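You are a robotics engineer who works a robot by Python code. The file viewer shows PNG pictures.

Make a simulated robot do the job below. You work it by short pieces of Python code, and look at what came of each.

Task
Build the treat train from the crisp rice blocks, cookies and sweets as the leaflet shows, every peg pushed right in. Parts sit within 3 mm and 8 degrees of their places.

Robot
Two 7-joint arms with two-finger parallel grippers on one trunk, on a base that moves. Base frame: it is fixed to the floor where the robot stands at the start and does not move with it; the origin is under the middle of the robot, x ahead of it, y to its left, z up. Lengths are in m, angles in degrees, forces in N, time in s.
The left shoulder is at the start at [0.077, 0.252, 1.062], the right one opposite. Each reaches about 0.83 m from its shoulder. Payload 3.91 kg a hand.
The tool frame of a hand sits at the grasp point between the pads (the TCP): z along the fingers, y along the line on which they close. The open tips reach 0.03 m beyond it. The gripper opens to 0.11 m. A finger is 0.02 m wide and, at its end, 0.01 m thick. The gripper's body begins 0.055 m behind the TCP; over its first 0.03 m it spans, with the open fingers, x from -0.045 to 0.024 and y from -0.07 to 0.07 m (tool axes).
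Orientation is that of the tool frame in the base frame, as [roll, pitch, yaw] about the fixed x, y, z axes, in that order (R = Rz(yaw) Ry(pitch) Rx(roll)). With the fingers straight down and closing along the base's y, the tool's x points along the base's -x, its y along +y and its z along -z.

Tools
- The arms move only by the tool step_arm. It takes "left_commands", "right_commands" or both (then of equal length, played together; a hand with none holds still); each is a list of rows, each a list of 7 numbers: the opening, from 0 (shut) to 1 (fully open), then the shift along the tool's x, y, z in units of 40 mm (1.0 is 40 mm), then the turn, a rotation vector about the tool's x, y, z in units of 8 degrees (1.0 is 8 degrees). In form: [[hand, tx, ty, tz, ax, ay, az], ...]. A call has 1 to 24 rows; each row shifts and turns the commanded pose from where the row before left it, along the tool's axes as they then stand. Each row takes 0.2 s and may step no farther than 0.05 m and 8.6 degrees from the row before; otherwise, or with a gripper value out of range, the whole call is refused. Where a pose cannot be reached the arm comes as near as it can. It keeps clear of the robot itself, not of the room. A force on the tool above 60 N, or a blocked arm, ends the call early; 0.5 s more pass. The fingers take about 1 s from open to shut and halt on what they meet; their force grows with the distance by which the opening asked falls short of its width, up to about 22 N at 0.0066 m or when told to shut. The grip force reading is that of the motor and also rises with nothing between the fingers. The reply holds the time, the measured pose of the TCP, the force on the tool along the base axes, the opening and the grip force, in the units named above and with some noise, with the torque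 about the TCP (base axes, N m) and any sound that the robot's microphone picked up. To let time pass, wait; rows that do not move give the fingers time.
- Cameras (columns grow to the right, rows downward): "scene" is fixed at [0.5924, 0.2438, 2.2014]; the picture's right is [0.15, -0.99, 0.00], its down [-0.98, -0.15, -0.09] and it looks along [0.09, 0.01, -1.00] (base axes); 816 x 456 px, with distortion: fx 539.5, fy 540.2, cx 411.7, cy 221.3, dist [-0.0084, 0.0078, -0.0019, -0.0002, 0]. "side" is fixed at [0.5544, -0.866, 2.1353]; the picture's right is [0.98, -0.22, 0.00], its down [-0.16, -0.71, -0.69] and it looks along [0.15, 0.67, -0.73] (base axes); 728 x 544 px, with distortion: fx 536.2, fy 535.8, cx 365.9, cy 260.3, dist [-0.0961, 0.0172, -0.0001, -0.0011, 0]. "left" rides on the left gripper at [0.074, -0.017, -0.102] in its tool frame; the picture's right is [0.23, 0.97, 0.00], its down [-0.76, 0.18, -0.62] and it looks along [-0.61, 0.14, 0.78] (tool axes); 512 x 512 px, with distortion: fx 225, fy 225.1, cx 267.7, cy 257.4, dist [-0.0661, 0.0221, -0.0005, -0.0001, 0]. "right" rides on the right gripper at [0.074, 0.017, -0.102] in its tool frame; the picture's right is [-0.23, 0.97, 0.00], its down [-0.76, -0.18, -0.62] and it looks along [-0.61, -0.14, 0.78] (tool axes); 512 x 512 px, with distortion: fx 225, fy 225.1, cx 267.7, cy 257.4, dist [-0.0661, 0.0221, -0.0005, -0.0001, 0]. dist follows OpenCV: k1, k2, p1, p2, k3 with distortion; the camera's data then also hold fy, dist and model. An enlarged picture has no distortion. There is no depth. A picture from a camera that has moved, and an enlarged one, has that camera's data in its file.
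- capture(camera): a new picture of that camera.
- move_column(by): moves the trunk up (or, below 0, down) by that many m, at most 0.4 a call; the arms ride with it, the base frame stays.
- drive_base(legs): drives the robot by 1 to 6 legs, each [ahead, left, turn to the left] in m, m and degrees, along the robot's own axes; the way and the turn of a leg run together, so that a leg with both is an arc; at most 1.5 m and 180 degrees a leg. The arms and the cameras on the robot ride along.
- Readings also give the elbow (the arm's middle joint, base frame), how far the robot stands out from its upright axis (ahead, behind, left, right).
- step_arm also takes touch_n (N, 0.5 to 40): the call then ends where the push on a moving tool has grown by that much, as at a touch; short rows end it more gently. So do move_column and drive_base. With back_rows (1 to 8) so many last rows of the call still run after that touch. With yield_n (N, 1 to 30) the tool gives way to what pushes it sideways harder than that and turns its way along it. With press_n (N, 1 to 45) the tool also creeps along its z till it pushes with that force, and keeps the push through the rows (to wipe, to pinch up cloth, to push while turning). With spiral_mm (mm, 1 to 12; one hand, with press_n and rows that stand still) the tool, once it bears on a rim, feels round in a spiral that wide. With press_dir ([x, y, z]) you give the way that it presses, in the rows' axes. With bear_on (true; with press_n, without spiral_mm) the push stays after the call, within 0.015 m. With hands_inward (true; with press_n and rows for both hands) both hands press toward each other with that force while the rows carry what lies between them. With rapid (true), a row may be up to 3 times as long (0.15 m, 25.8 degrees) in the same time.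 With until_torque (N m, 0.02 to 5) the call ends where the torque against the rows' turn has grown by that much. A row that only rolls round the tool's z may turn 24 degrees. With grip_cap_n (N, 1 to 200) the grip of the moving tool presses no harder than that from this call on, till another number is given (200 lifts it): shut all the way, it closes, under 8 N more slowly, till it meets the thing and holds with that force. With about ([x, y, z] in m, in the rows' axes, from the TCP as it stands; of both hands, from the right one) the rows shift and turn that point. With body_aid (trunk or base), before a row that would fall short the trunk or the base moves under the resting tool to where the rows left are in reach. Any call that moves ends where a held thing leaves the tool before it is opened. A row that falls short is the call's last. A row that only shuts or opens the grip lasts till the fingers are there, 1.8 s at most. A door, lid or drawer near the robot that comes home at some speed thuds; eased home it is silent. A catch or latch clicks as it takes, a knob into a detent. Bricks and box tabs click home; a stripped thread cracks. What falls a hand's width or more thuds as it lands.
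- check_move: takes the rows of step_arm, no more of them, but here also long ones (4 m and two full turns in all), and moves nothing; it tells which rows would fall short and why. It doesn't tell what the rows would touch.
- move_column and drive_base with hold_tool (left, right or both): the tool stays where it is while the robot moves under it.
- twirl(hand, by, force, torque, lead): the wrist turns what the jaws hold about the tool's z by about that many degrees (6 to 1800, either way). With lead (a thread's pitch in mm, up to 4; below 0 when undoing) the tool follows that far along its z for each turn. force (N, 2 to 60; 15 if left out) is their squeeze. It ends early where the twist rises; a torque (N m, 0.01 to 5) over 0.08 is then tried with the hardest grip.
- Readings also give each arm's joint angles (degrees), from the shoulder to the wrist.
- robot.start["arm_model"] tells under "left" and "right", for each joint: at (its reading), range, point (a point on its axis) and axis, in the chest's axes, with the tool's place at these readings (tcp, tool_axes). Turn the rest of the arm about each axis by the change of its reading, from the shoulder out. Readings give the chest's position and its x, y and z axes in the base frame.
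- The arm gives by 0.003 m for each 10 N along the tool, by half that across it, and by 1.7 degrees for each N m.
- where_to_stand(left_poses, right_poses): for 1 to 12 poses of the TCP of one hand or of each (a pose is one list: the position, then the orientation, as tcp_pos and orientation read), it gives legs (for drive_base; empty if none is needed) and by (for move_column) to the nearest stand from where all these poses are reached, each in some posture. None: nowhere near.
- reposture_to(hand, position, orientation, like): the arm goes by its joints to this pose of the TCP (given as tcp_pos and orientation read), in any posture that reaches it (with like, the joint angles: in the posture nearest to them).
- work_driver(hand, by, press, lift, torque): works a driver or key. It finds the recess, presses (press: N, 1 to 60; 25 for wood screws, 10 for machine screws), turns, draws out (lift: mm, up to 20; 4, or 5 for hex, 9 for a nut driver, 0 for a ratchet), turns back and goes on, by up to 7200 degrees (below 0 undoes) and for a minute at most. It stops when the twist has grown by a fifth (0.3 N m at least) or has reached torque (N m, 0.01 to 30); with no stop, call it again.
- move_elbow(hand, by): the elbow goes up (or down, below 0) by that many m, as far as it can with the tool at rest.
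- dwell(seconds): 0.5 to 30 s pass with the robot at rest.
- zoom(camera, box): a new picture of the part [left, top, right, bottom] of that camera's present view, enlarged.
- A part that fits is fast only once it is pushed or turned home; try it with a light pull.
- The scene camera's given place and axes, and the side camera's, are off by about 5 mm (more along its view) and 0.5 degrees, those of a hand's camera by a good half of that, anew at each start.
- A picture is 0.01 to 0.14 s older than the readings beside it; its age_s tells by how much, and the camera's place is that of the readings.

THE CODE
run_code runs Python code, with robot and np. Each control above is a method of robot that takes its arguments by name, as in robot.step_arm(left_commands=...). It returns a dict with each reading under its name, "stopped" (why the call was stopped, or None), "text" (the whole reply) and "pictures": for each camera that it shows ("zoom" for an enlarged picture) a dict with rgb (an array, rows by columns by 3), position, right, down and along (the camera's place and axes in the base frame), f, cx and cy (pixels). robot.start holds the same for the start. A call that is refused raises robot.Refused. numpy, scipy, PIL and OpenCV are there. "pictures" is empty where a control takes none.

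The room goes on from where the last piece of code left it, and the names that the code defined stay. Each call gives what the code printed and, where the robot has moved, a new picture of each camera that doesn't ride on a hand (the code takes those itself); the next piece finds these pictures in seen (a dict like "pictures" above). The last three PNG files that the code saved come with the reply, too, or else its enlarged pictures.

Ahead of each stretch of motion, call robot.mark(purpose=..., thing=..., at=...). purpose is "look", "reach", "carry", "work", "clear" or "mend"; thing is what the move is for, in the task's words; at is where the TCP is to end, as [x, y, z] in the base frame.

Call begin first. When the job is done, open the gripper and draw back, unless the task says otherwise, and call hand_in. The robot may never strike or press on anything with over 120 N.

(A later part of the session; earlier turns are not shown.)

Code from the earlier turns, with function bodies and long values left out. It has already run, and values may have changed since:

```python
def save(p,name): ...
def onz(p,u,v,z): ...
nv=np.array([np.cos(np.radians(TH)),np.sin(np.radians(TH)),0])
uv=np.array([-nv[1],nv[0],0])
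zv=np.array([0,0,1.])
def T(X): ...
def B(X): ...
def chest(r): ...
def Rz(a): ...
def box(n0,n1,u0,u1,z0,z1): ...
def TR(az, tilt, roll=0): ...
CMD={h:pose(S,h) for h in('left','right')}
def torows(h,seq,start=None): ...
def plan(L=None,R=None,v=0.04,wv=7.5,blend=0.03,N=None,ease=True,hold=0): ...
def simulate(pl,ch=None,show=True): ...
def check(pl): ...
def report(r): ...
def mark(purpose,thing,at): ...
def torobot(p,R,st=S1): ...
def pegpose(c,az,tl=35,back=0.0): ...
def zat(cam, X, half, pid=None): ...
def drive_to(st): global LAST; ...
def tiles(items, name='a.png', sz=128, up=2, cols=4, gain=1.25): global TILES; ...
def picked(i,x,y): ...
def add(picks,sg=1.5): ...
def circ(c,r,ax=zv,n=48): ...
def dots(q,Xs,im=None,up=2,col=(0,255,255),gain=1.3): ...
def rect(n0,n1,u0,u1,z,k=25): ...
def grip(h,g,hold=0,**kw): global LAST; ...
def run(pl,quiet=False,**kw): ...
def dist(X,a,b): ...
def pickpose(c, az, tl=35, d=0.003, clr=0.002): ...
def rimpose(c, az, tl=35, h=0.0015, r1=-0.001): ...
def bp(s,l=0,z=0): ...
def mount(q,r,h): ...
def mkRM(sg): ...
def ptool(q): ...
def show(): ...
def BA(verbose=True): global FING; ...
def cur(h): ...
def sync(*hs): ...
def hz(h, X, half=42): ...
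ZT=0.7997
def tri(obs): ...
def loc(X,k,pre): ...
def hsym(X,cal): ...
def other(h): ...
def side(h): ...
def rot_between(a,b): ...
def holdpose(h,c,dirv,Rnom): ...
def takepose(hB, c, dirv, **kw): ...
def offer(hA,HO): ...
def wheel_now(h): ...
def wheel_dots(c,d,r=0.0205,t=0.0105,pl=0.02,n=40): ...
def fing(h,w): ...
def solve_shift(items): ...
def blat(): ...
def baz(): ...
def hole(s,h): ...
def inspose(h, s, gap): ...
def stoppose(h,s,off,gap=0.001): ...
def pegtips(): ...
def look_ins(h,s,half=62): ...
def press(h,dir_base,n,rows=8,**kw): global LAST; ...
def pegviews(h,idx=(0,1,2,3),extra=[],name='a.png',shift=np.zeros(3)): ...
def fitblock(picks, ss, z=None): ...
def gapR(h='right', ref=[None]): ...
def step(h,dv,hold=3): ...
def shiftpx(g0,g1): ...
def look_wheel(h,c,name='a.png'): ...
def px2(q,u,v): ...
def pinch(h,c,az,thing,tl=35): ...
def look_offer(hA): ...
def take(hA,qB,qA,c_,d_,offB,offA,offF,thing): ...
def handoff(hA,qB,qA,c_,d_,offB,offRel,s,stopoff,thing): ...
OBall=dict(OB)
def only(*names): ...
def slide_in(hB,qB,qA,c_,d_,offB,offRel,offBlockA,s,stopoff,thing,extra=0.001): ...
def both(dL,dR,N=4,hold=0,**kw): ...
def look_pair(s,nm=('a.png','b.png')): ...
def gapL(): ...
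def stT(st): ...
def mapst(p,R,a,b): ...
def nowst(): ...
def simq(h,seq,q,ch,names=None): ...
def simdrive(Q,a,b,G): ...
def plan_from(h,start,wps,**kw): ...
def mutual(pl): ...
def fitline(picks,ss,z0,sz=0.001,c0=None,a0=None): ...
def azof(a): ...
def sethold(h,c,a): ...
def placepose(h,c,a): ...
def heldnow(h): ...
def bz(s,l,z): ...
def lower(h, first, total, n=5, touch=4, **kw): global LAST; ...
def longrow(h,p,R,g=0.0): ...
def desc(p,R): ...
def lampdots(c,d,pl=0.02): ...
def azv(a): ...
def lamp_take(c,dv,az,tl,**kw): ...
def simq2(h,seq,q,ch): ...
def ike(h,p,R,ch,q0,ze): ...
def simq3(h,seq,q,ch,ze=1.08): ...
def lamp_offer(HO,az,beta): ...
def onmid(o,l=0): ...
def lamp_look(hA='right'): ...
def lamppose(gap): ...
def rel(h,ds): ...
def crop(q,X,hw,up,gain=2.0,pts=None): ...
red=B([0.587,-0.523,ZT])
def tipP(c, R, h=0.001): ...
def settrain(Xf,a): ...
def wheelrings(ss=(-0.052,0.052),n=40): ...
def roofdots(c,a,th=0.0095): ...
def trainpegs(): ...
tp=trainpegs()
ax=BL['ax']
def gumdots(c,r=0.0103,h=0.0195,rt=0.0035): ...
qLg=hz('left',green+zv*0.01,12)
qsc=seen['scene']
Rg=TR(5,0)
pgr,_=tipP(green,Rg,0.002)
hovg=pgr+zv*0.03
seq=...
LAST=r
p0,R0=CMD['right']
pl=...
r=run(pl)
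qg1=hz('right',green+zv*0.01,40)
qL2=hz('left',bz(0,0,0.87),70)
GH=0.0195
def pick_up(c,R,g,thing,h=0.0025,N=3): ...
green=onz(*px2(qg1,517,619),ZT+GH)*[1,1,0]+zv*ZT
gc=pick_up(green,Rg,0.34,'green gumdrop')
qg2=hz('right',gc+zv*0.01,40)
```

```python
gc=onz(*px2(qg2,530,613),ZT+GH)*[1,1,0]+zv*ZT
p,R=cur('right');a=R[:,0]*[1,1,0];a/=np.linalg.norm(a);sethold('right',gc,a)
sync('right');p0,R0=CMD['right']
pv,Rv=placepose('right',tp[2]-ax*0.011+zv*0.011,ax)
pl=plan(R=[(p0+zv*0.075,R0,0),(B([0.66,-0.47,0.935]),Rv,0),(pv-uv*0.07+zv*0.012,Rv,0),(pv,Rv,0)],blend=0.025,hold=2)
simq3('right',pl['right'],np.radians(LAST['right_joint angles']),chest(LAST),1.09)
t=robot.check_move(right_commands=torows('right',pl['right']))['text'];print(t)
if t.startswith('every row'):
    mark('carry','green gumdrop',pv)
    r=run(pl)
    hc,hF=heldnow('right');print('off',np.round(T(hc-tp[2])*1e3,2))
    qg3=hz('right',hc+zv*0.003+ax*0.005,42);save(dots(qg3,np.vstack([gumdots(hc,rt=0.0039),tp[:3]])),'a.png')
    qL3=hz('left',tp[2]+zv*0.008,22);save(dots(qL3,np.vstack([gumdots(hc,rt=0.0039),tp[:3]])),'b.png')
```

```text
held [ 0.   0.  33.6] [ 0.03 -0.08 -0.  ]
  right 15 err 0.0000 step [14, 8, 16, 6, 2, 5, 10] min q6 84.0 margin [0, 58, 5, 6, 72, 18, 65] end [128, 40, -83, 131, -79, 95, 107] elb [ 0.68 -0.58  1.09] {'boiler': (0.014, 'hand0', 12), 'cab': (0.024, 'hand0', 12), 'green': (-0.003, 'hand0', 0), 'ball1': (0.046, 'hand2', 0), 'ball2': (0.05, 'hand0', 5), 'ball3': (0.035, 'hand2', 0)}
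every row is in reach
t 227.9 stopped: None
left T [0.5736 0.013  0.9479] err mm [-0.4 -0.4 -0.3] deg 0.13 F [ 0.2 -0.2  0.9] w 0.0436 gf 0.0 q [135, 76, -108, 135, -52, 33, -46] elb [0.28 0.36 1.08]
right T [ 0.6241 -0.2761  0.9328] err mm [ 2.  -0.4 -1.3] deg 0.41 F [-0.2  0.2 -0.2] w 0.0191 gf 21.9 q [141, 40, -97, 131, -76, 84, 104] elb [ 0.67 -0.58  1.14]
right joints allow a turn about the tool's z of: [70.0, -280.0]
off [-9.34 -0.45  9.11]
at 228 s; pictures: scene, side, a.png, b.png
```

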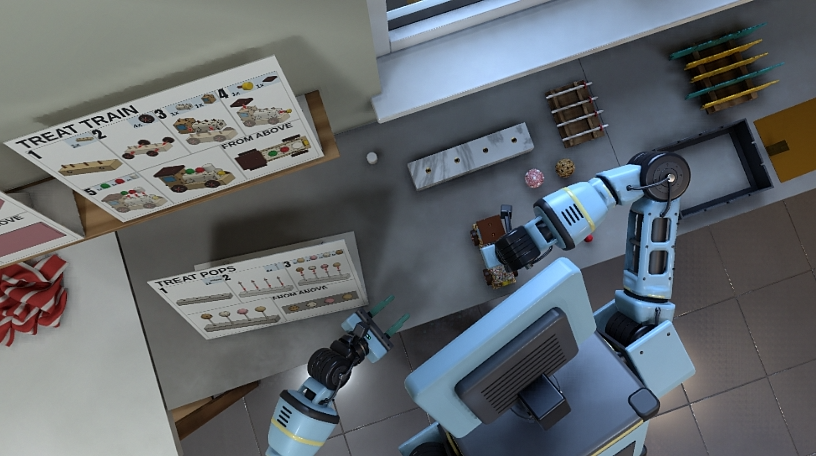

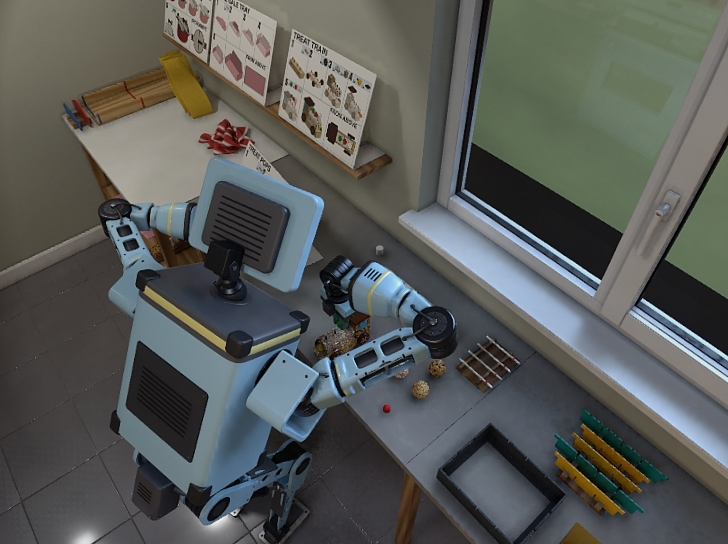

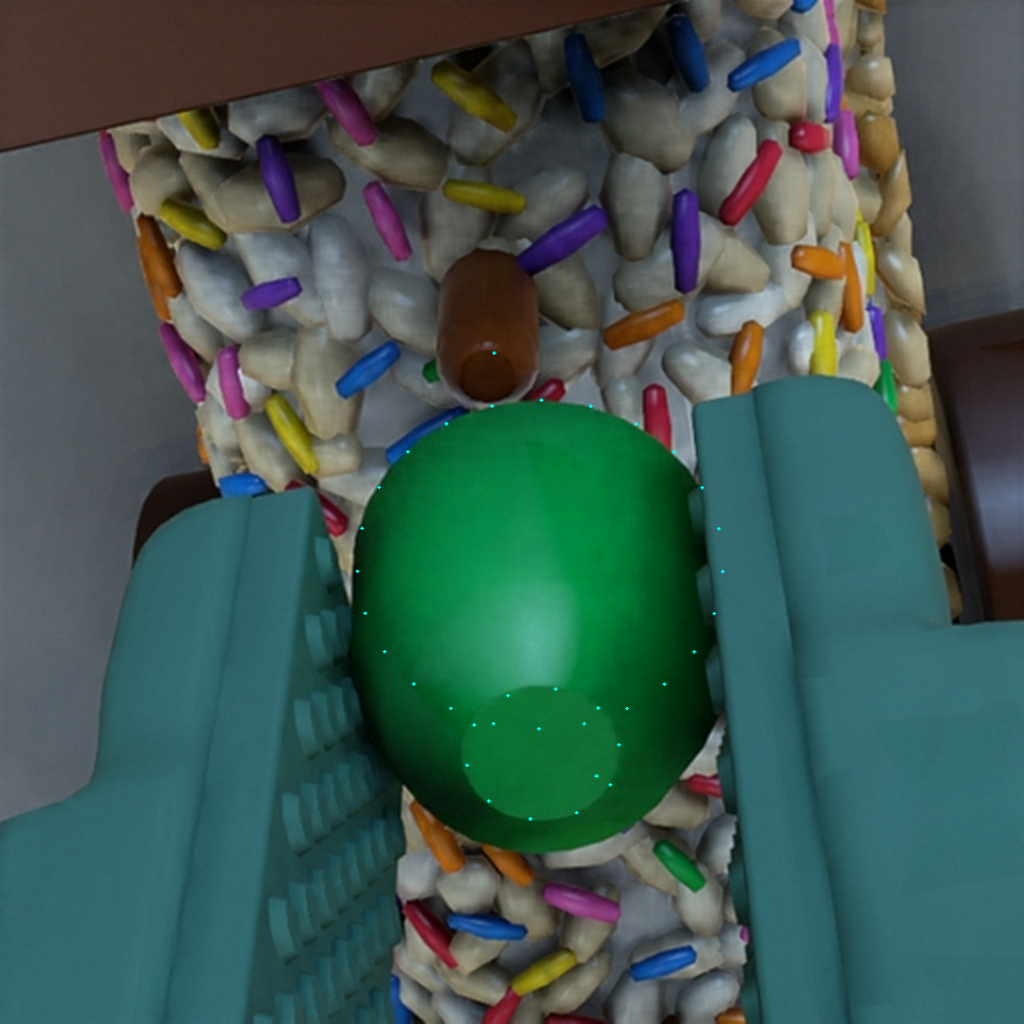

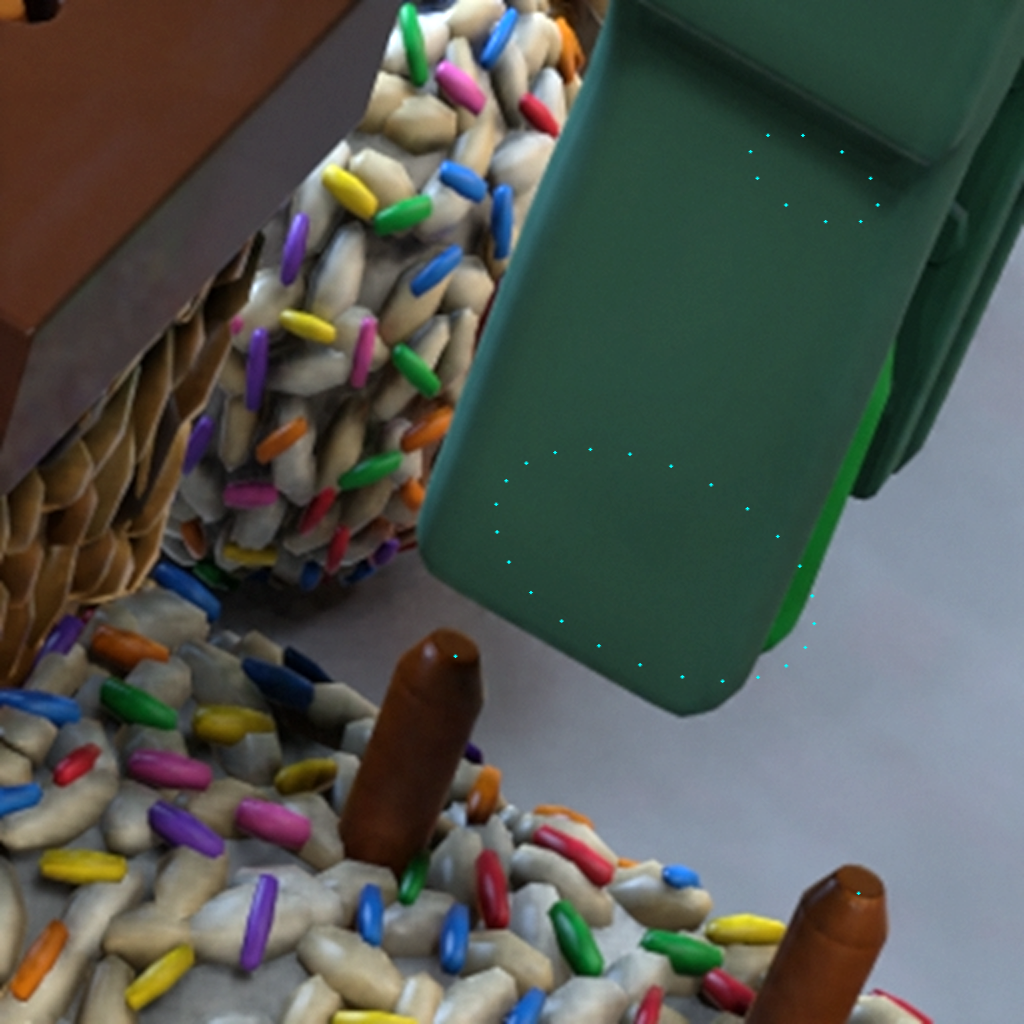

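```python
dl=solve_shift([(qg3,tp[2],(-6,23),1),(qL3,tp[2],(7,7),1)])
def over(target,thing,gap=0.003):
    hc,hF=heldnow('right');d=target+zv*gap-hc;sync('right');p0,R0=CMD['right']
    mark('carry',thing,p0+d)
    r=run(plan(R=[(p0+d,R0,0)],N=2,hold=1),quiet=True);hc,hF=heldnow('right');print('off',np.round(T(hc-target)*1e3,2));return hc
def seat(target,thing,depth=0.0135):
    hc,hF=heldnow('right');corr=(target-hc)*[1,1,0];gap=hc[2]-target[2]
    mark('work',thing,cur('right')[0]+corr-zv*(gap+0.011))
    r=lower('right',corr-zv*0.002,-zv*(gap-0.002+depth),n=4,touch=5)
    hc,hF=heldnow('right');print('off',np.round(T(hc-target)*1e3,2));return hc
tg=onz(*px2(qg3,488,376),tp[2][2]+0.5*dl[2]);print(np.round(T(tg-tp[2])*1e3,2))
hc=over(tg,'green gumdrop')
qL3=hz('left',tg+zv*0.004,22);save(dots(qL3,np.vstack([gumdots(hc,rt=0.0039),[tg]])),'b.png')
```

```text
shift mm [-0.93  0.69  0.3 ] res px [-1.9 -3.   3.9  0.3]
[-1.23  0.64  0.15]
off [-0.46  0.3   2.62]
at 229 s; pictures: scene, side, b.png
```

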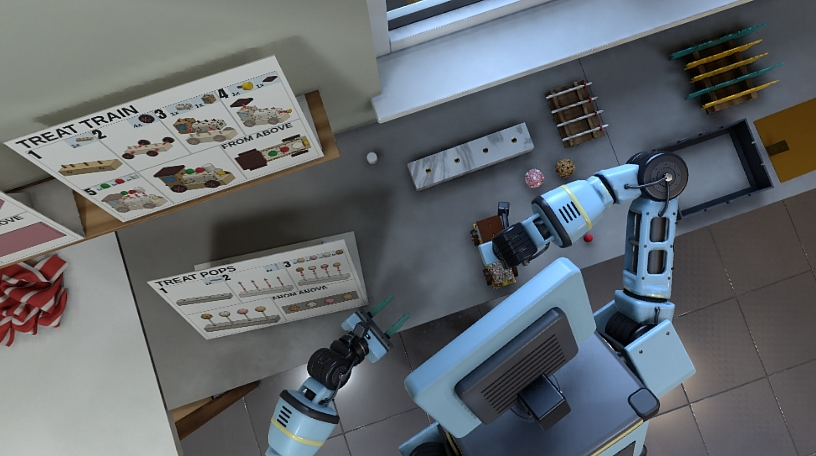

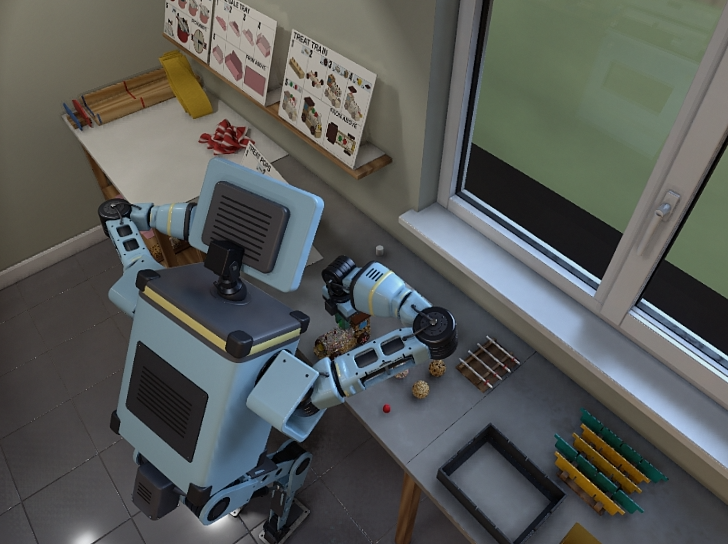

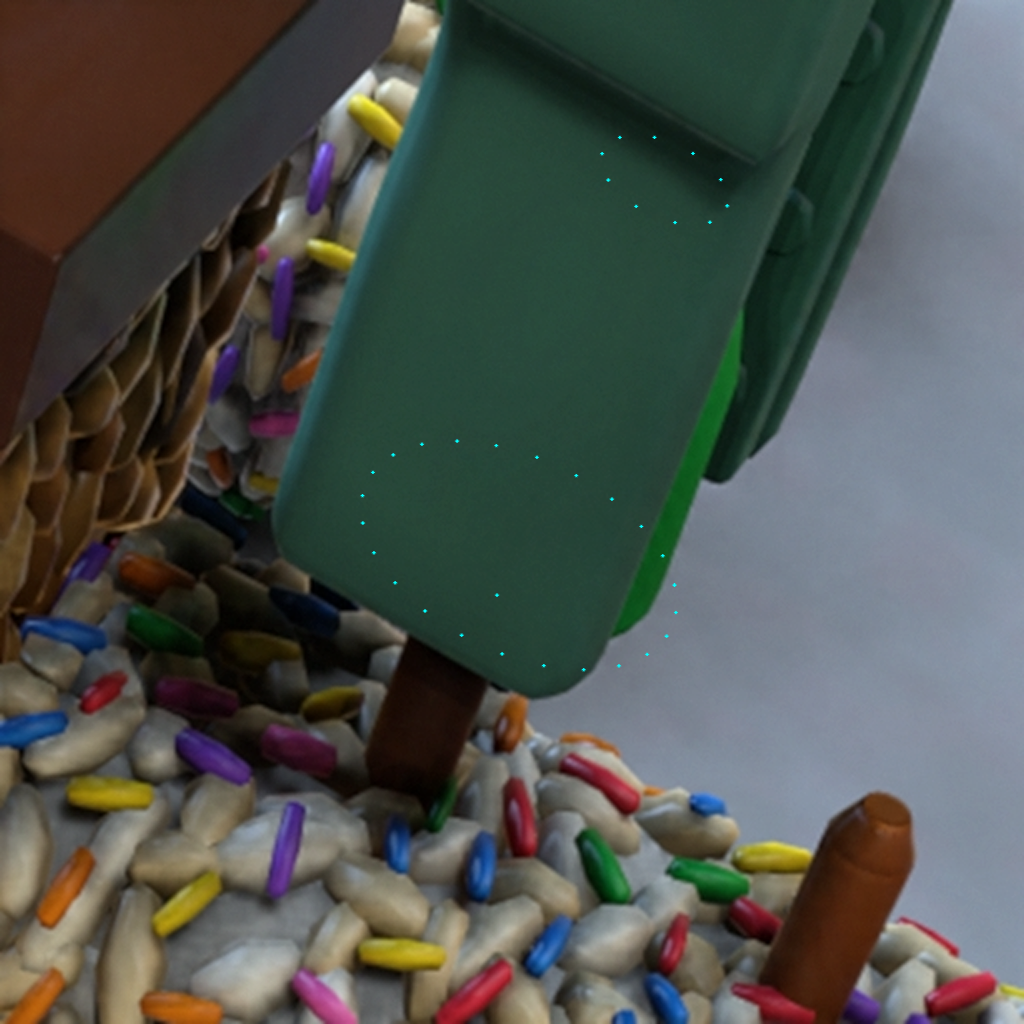

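```python
hc=seat(tg,'green gumdrop')
qL3=hz('left',tg-zv*0.002,22);save(dots(qL3,np.vstack([gumdots(hc,rt=0.0039),[tg]])),'b.png')
qg4=hz('right',hc+zv*0.005,42);save(dots(qg4,gumdots(hc,rt=0.0039)),'a.png')
```

```text
t 230.1 stopped: None
left T [0.5735 0.0132 0.9478] err mm [-0.5 -0.2 -0.4] deg 0.13 F [ 0.2 -0.8  0.3] w 0.0436 gf 0.0 q [135, 76, -108, 135, -52, 33, -46] elb [0.28 0.36 1.08]
right T [ 0.6318 -0.2758  0.9116] err mm [ 0.1 -0.5 -0.9] deg 0.10 F [-0.9 -0.2  3.5] w 0.0191 gf 22.3 q [139, 40, -99, 130, -79, 84, 104] elb [ 0.67 -0.58  1.13]
right joints allow a turn about the tool's z of: [70.0, -270.0]
off [ -0.24  -0.18 -10.8 ]
at 230 s; pictures: scene, side, b.png, a.png
```

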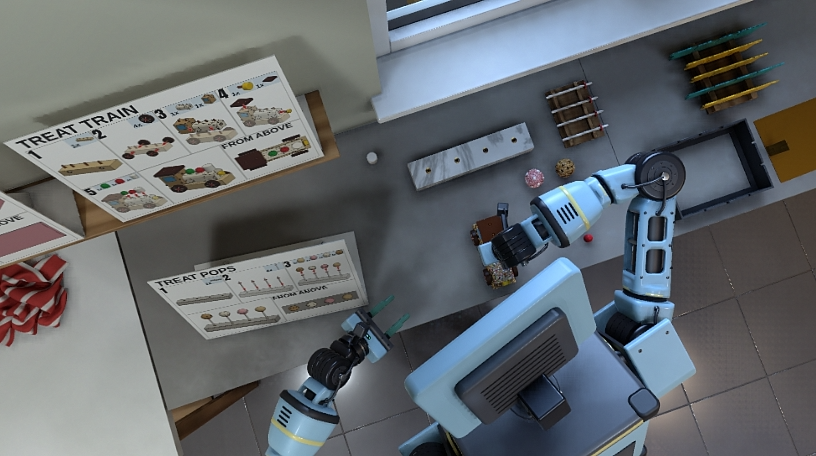

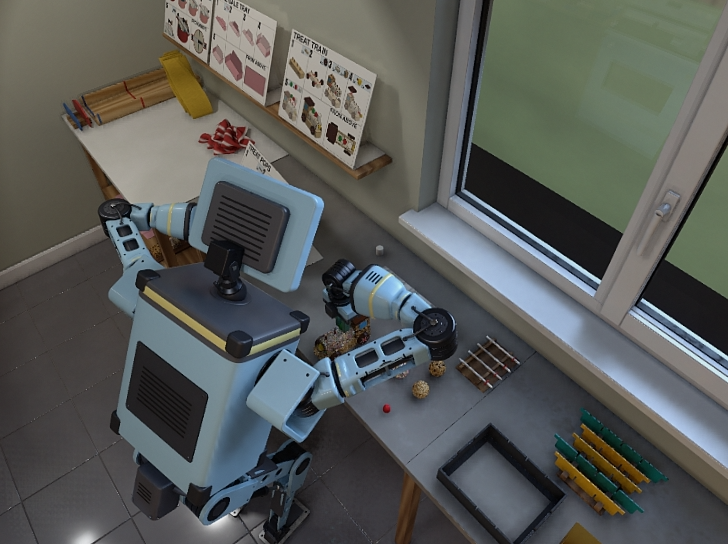

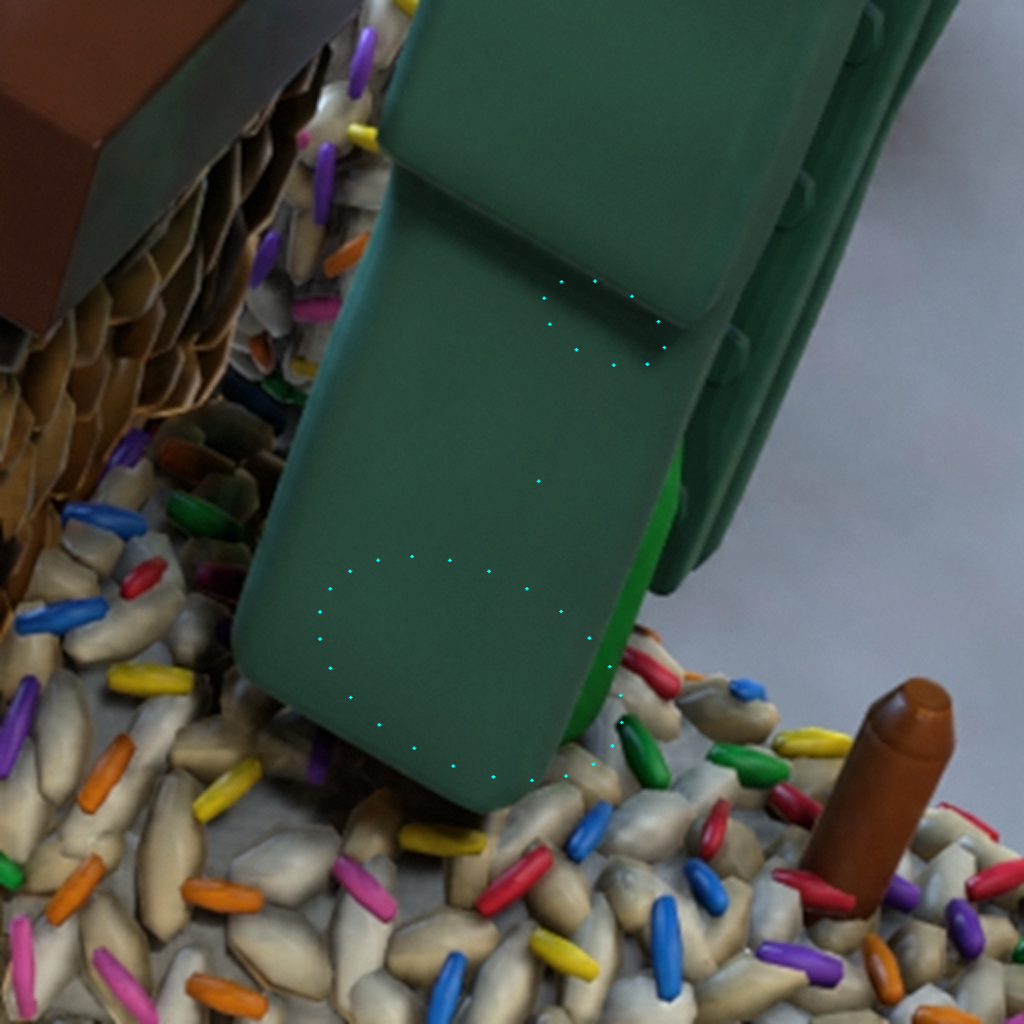

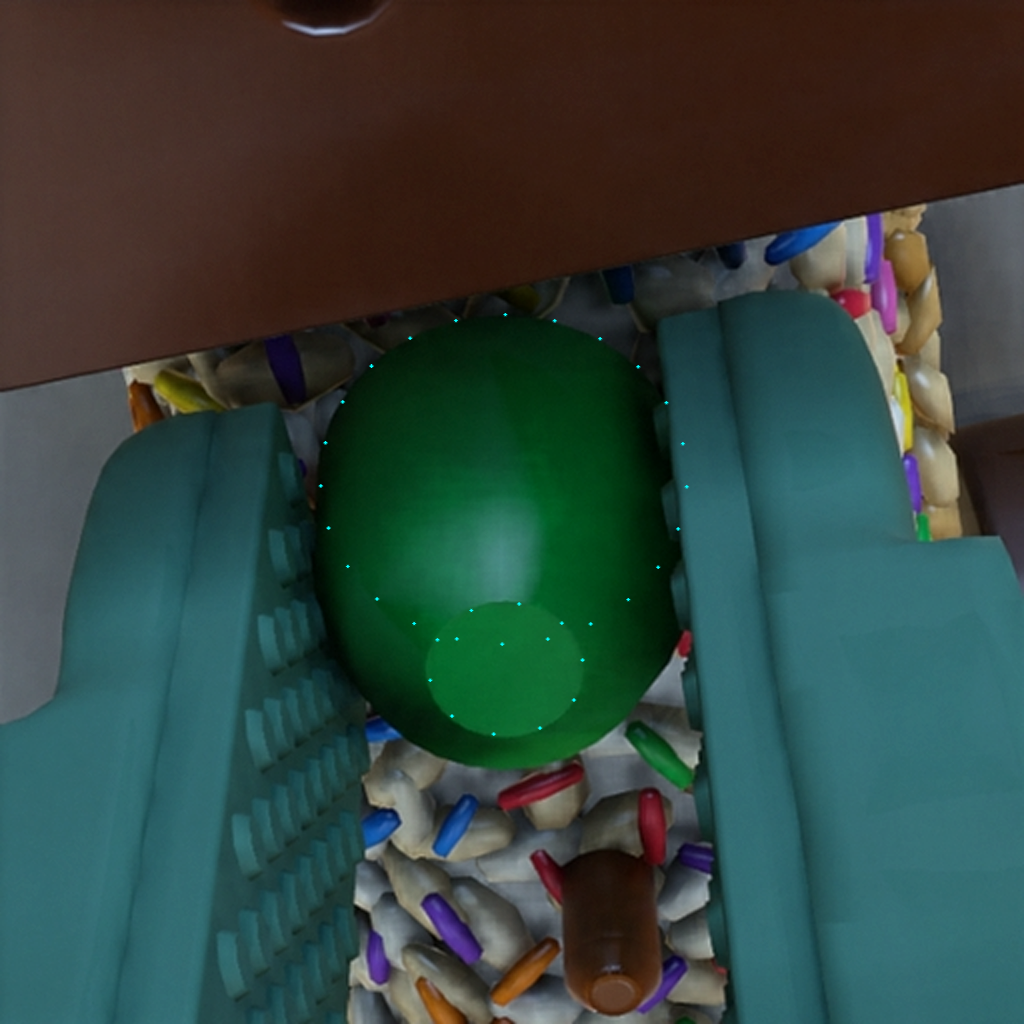

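```python
mark('work','green gumdrop',CMD['right'][0]-zv*0.0005)
r=press('right',-zv,9,rows=6)
hc,hF=heldnow('right');print('off',np.round(T(hc-tg)*1e3,2));GB=hc.copy()
OBall.pop('green',None);c=T(hc);OBall['gg']=box(c[0]-.0105,c[0]+.0105,c[1]-.0105,c[1]+.0105,0.88,0.90);only()
p0,R0=cur('right')
for tl in(-15,-22):
    Rd=TR(0,tl);prd,_=tipP(red,Rd,0.001);hovr=prd+zv*0.03
    seq=plan_from('right',(p0,R0,0.3),[(p0+zv*0.04,R0,0.3),(B([0.62,-0.42,0.94]),TR(0,tl*0.7),0.34),(hovr+zv*0.02,Rd,0.34),(hovr,Rd,0.34)],blend=0.025)
    simq3('right',seq+[(prd,Rd,0.34)],np.radians(LAST['right_joint angles']),chest(LAST),1.07)
    print(robot.check_move(right_commands=torows('right',seq+[(prd,Rd,0.34)],start=(p0,R0)))['text'])
```

```text
t 231.5 stopped: None
left T [0.5731 0.0131 0.9479] err mm [-0.9 -0.3 -0.3] deg 0.17 F [-0.7  0.2 -0.5] w 0.0436 gf 0.1 q [135, 76, -108, 135, -52, 33, -46] elb [0.28 0.36 1.08]
right T [ 0.6317 -0.2758  0.9116] err mm [ 0.1 -0.4 -0.8] deg 0.07 F [-0.3 -1.1 10.1] w 0.0191 gf 21.7 q [139, 40, -99, 130, -79, 84, 104] elb [ 0.67 -0.58  1.13]
right joints allow a turn about the tool's z of: [70.0, -270.0]
moved mm [-0.1  0.  -0. ]
off [ -0.24  -0.12 -10.82]
  right 11 err 0.0000 step [48, 8, 45, 3, 5, 5, 7] min q6 84.0 margin [16, 54, 29, 5, 81, 14, 66] end [46, 93, -24, 138, -83, 88, 61] elb [ 0.48 -0.78  1.07] {'train': (0.054, 'hand0', 0), 'boiler': (0.006, 'hand0', 0), 'cab': (0.014, 'hand0', 0), 'red': (0.004, 'hand1', 10), 'ball2': (0.046, 'hand9', 10), 'ball3': (0.047, 'hand15', 10), 'gg': (0.004, 'hand1', 0)}
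every row is in reach
  right 11 err 0.0000 step [22, 8, 27, 2, 5, 5, 7] min q6 84.0 margin [0, 59, 0, 9, 82, 14, 66] end [168, 86, -147, 133, -77, 91, 59] elb [ 0.49 -0.77  1.07] {'train': (0.054, 'hand0', 0), 'boiler': (0.006, 'hand0', 0), 'cab': (0.014, 'hand0', 0), 'red': (0.004, 'hand1', 10), 'ball1': (0.041, 'hand26', 10), 'ball2': (0.036, 'hand9', 10), 'ball3': (0.033, 'hand26', 10), 'gg': (0.004, 'hand1', 0)}
every row is in reach
at 232 s; pictures: scene, side
```

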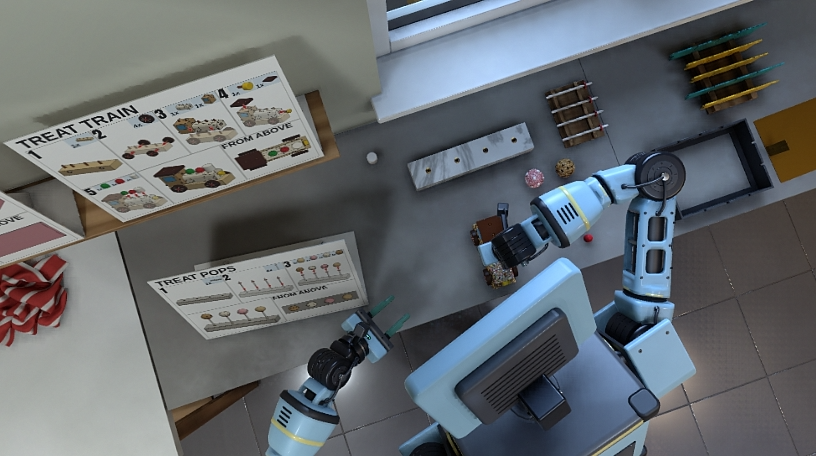

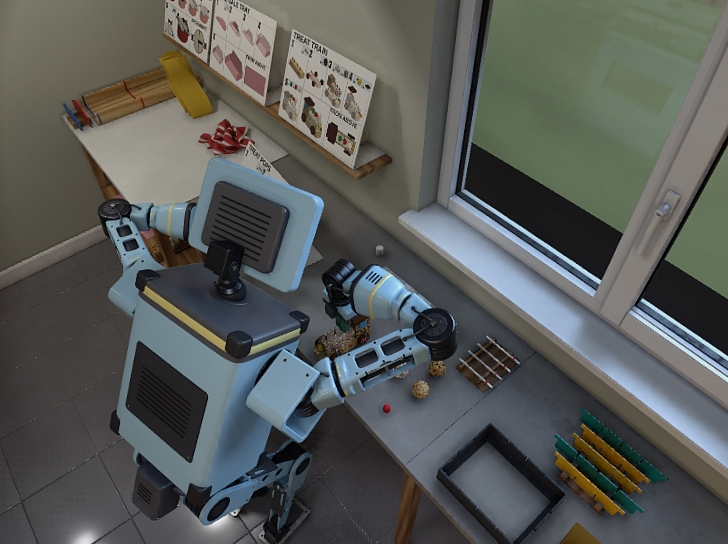

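```python
mark('clear','green gumdrop',CMD['right'][0]+zv*0.003)
r=robot.step_arm(right_commands=rel('right',[zv*0.0025]));LAST=r
r=grip('right',0.3)
sync('right');p0,R0=CMD['right']
Rd=TR(0,-20)
def redpose(c,h=0.002): return c+zv*h+nv*0.005-Rd@np.array([0.01,0,0.03]),Rd
prd,_=redpose(red);hovr=prd+zv*0.028
pl=plan(R=[(p0+zv*0.042,R0,0.3),(B([0.625,-0.42,0.94]),TR(0,-14),0.34),(hovr+zv*0.02,Rd,0.34),(hovr,Rd,0.34)],blend=0.022,hold=1)
t=robot.check_move(right_commands=torows('right',pl['right']))['text'];print(t)
if t.startswith('every row'):
    mark('reach','red gumdrop',hovr)
    r=run(pl)
    qd1=hz('right',red+zv*0.01,40);save(dots(qd1,gumdots(red,rt=0.0039)),'a.png')
    qL2=hz('left',tp[1],35);save(dots(qL2,np.vstack([gumdots(GB,rt=0.0039),tp[:2]])),'b.png')
```

```text
t 232.5 stopped: None
left T [0.5736 0.0132 0.9479] err mm [-0.4 -0.2 -0.3] deg 0.13 F [-0.2  0.  -0.1] w 0.0436 gf 0.2 q [135, 76, -107, 135, -52, 33, -46] elb [0.28 0.36 1.08]
right T [ 0.6316 -0.2748  0.9113] err mm [ 0.   0.5 -1.1] deg 0.57 F [ 0.6 -0.6  0.6] w 0.0332 gf 0.1 q [139, 40, -99, 130, -79, 84, 104] elb [ 0.68 -0.58  1.13]
right joints allow a turn about the tool's z of: [70.0, -270.0]
every row is in reach
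t 235.1 stopped: None
left T [0.5736 0.0133 0.9477] err mm [-0.4 -0.1 -0.5] deg 0.13 F [-0.2  0.5  0.1] w 0.0436 gf 0.1 q [135, 76, -107, 135, -52, 33, -46] elb [0.27 0.36 1.07]
right T [ 0.5925 -0.5226  0.8604] err mm [-0.3  0.4 -0.9] deg 0.51 F [-0.3 -0.6  0.3] w 0.0373 gf 0.0 q [129, 90, -100, 136, -75, 97, 61] elb [ 0.48 -0.77  1.05]
right joints allow a turn about the tool's z of: [110.0, -230.0]
at 235 s; pictures: scene, side, a.png, b.png
```

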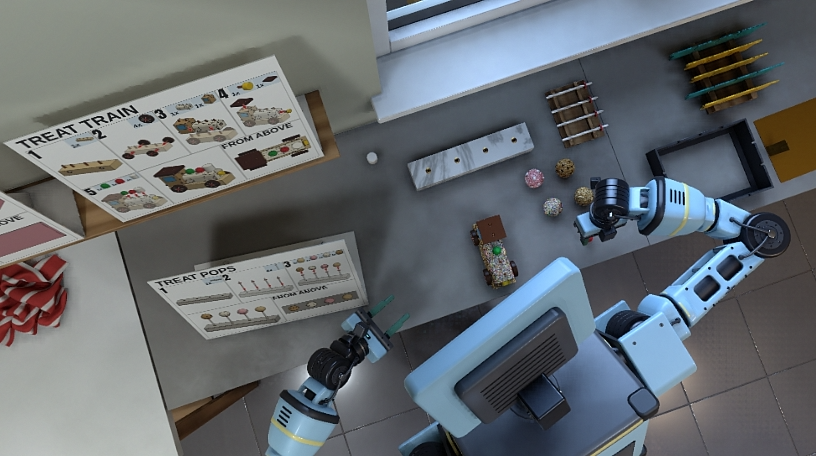

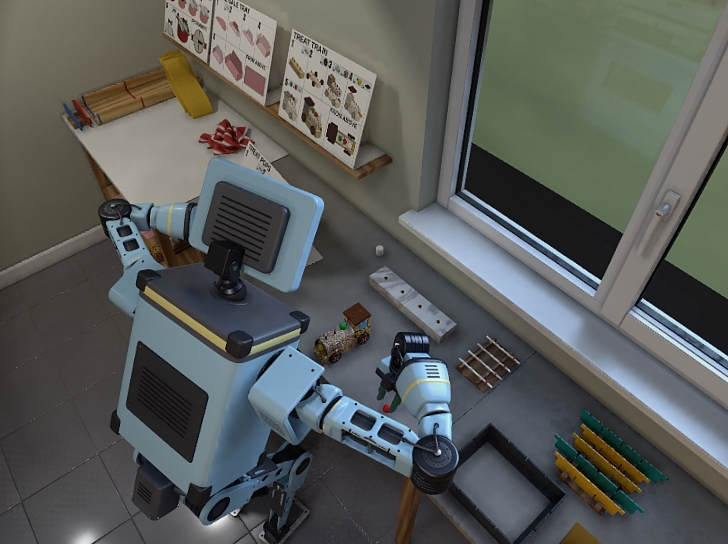

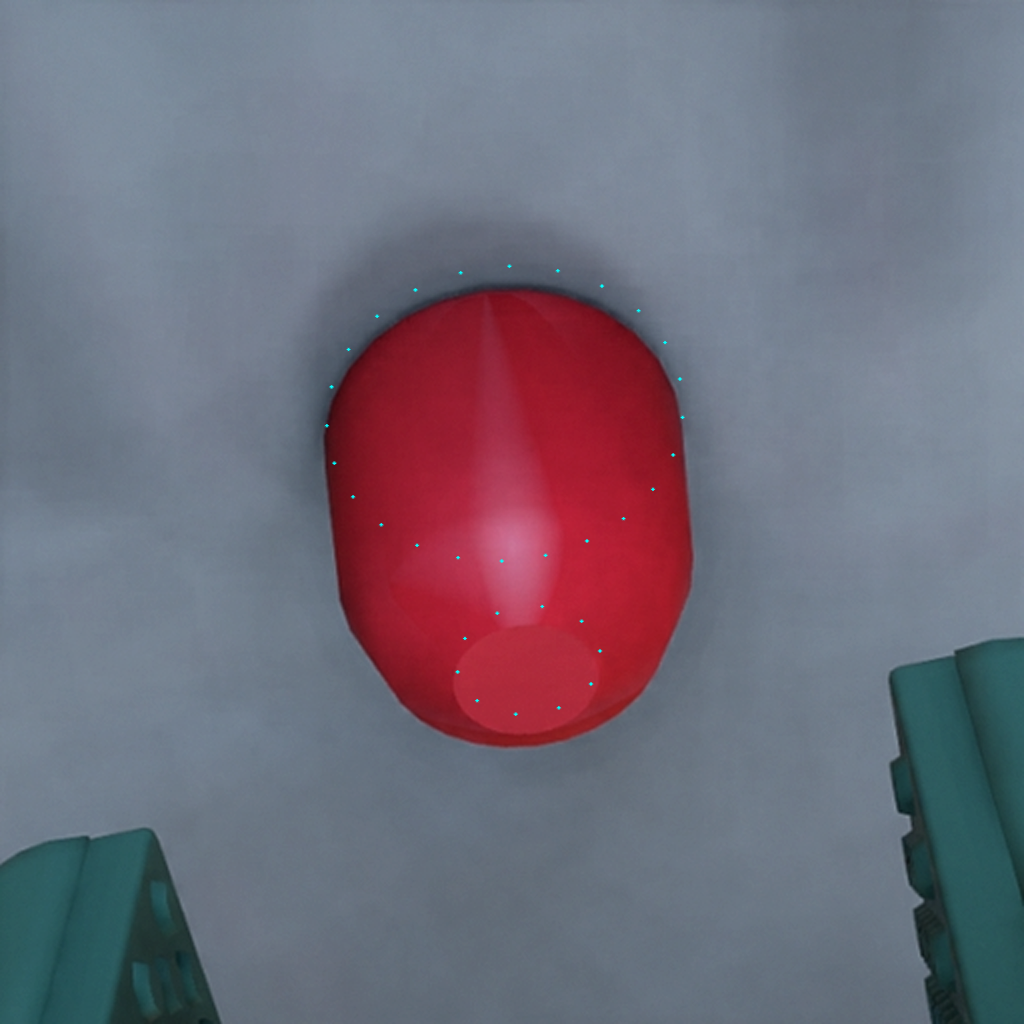

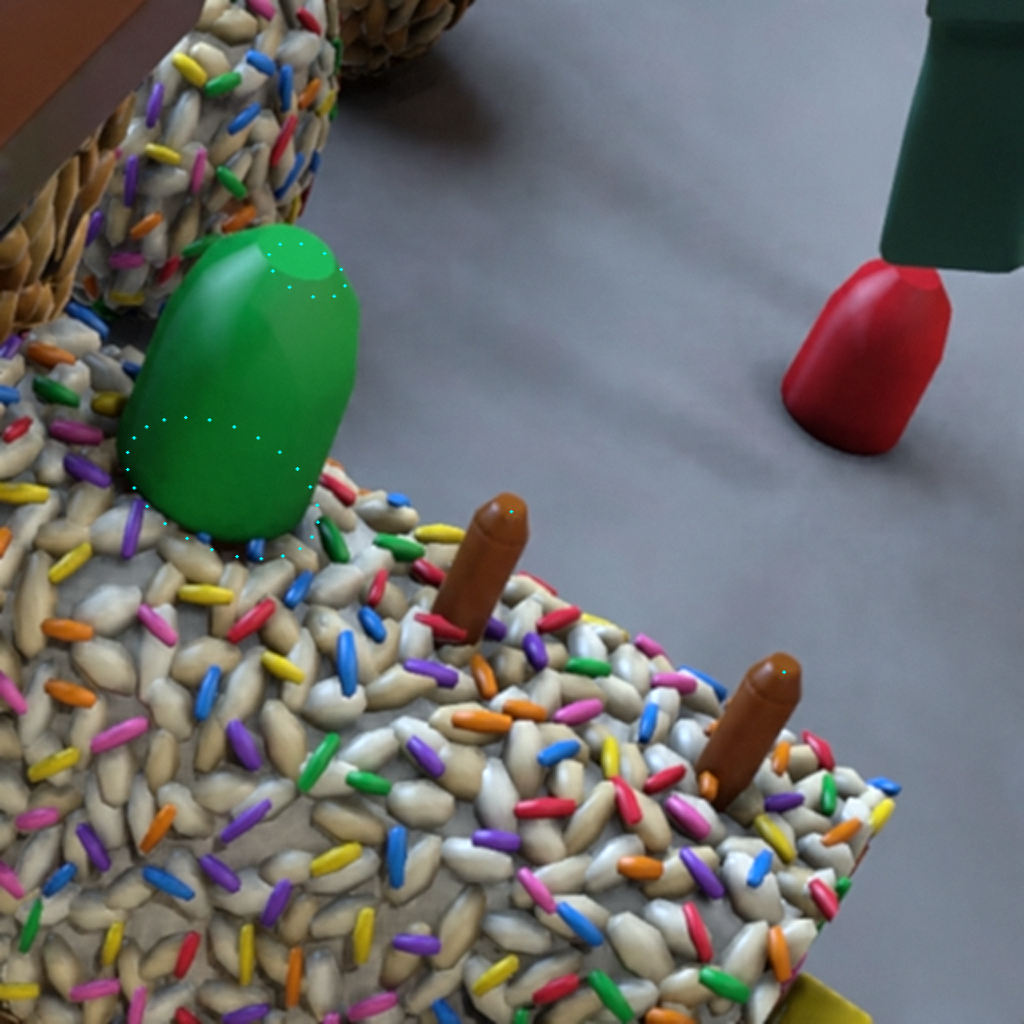

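```python
red=onz(*px2(qd1,526,680),ZT+GH)*[1,1,0]+zv*ZT;print(T(red))
sync('right');pk,_=redpose(red);mark('reach','red gumdrop',pk)
run(plan(R=[(pk,Rd,0.34)],N=3),quiet=True);r=grip('right',0.0);p,R=cur('right');print('at',np.round(T(p-pk)*1e3,1))
ct=R.T@(red-p);ct[1]=0;rc=p+R@ct
qd2=hz('right',rc+zv*0.01,40);save(dots(qd2,gumdots(rc,rt=0.0039)),'a.png')
qL2=hz('left',rc+zv*0.01,14);save(dots(qL2,np.vstack([gumdots(rc,rt=0.0039),fing('right',0.019)]),up=1),'b.png')
```

```text
[ 0.58567681 -0.52260322  0.7997    ]
t 236.8 stopped: None
left T [0.5736 0.0132 0.9477] err mm [-0.4 -0.2 -0.5] deg 0.18 F [ 0.3 -0.3 -0.4] w 0.0436 gf 0.0 q [135, 76, -107, 135, -52, 33, -46] elb [0.28 0.36 1.07]
right T [ 0.5939 -0.5217  0.8336] err mm [2.4 0.9 0.3] deg 0.28 F [0.  0.4 0.4] w 0.0188 gf 21.9 q [125, 89, -102, 136, -80, 93, 61] elb [ 0.49 -0.77  1.05]
right joints allow a turn about the tool's z of: [110.0, -230.0]
at [ 1.7 -0.2  0.3]
at 237 s; pictures: scene, side, a.png, b.png
```

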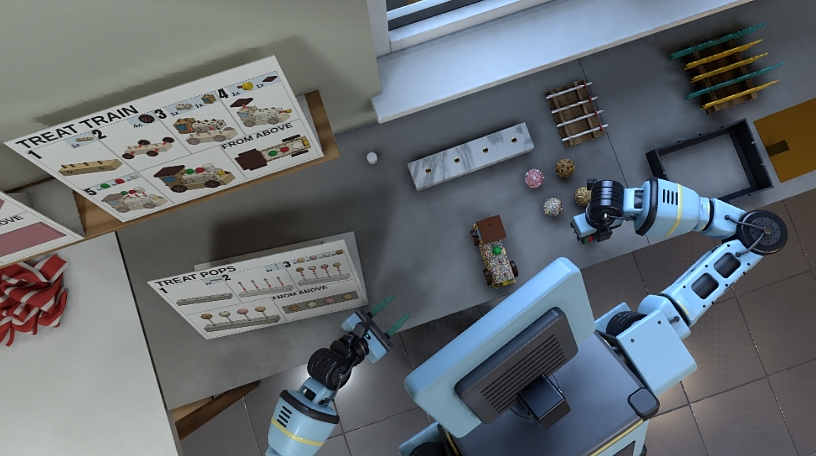

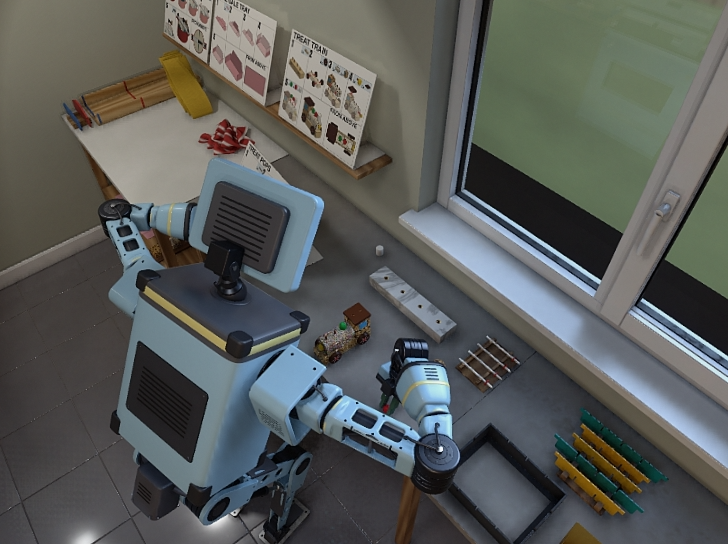

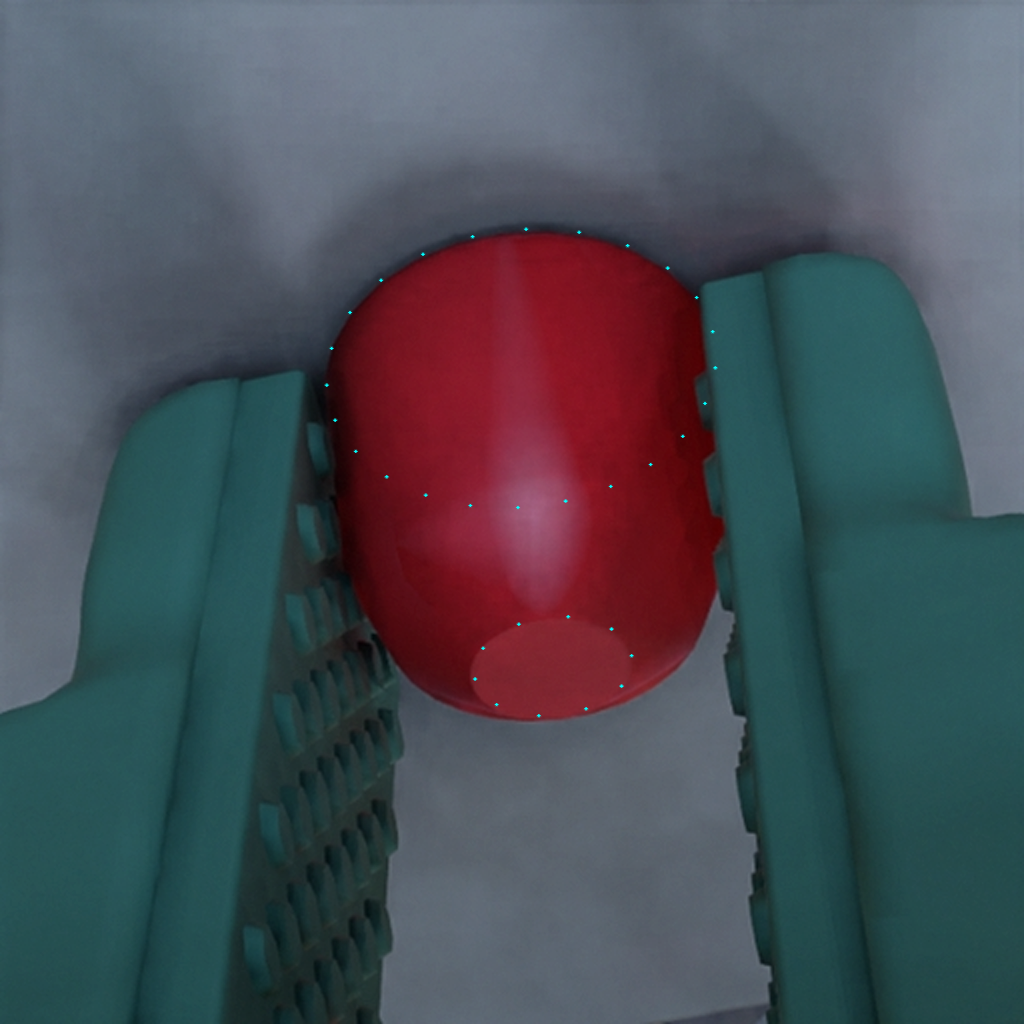

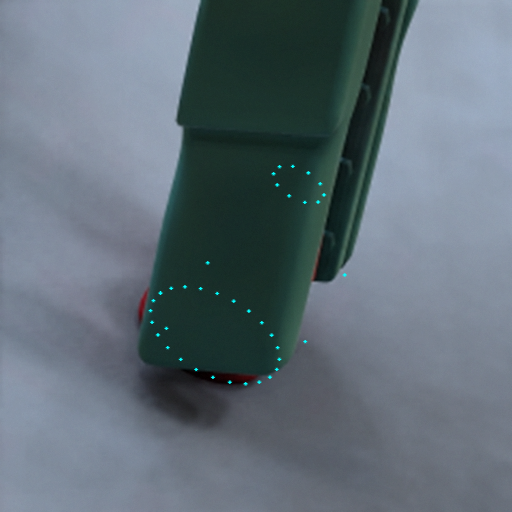

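```python
rc=onz(*px2(qd2,551,668),ZT+GH)*[1,1,0]+zv*ZT
p,R=cur('right');a=R[:,0]*[1,1,0];a/=np.linalg.norm(a);sethold('right',rc,a)
sync('right');p0,R0=CMD['right']
t1=tg-ax*0.029
pv,Rv=placepose('right',t1-ax*0.005+zv*0.012,ax)
pl=plan(R=[(p0+zv*0.06+nv*0.005,R0,0),(B([0.61,-0.42,0.935]),Rv,0),(pv-uv*0.06+zv*0.012,Rv,0),(pv,Rv,0)],blend=0.025,hold=2)
simq3('right',pl['right'],np.radians(LAST['right_joint angles']),chest(LAST),1.07)
t=robot.check_move(right_commands=torows('right',pl['right']))['text'];print(t)
if t.startswith('every row'):
    mark('carry','red gumdrop',pv)
    r=run(pl)
    hc,hF=heldnow('right');print('off',np.round(T(hc-t1)*1e3,2))
    qd3=hz('right',hc+zv*0.003+ax*0.005,42);save(dots(qd3,np.vstack([gumdots(hc,rt=0.0039),[t1]])),'a.png')
    qL3=hz('left',t1+zv*0.008,22);save(dots(qL3,np.vstack([gumdots(hc,rt=0.0039),[t1]])),'b.png')
```

```text
held [ 4.5 -0.1 34.4] [ 0.19 20.13  0.03]
  right 12 err 0.0000 step [24, 8, 29, 3, 5, 4, 8] min q6 93.0 margin [0, 58, 8, 8, 84, 15, 71] end [124, 40, -81, 123, -64, 94, 101] elb [ 0.68 -0.58  1.07] {'boiler': (0.017, 'hand0', 11), 'cab': (0.047, 'hand2', 9), 'red': (-0.002, 'hand0', 0), 'ball2': (0.052, 'hand9', 0), 'ball3': (0.052, 'hand26', 0), 'gg': (0.019, 'hand0', 9)}
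every row is in reach
t 239.3 stopped: None
left T [0.5736 0.013  0.9478] err mm [-0.4 -0.3 -0.4] deg 0.18 F [ 0.2  1.  -0.5] w 0.0436 gf 0.0 q [135, 76, -107, 135, -52, 33, -46] elb [0.27 0.36 1.08]
right T [ 0.6038 -0.2746  0.936 ] err mm [-1.7  0.3  0.5] deg 0.36 F [-0.5 -0.5 -0.5] w 0.0188 gf 21.9 q [137, 41, -96, 124, -59, 85, 96] elb [ 0.67 -0.58  1.12]
right joints allow a turn about the tool's z of: [90.0, -280.0]
off [-6.64 -0.49 12.03]
at 239 s; pictures: scene, side, a.png, b.png
```

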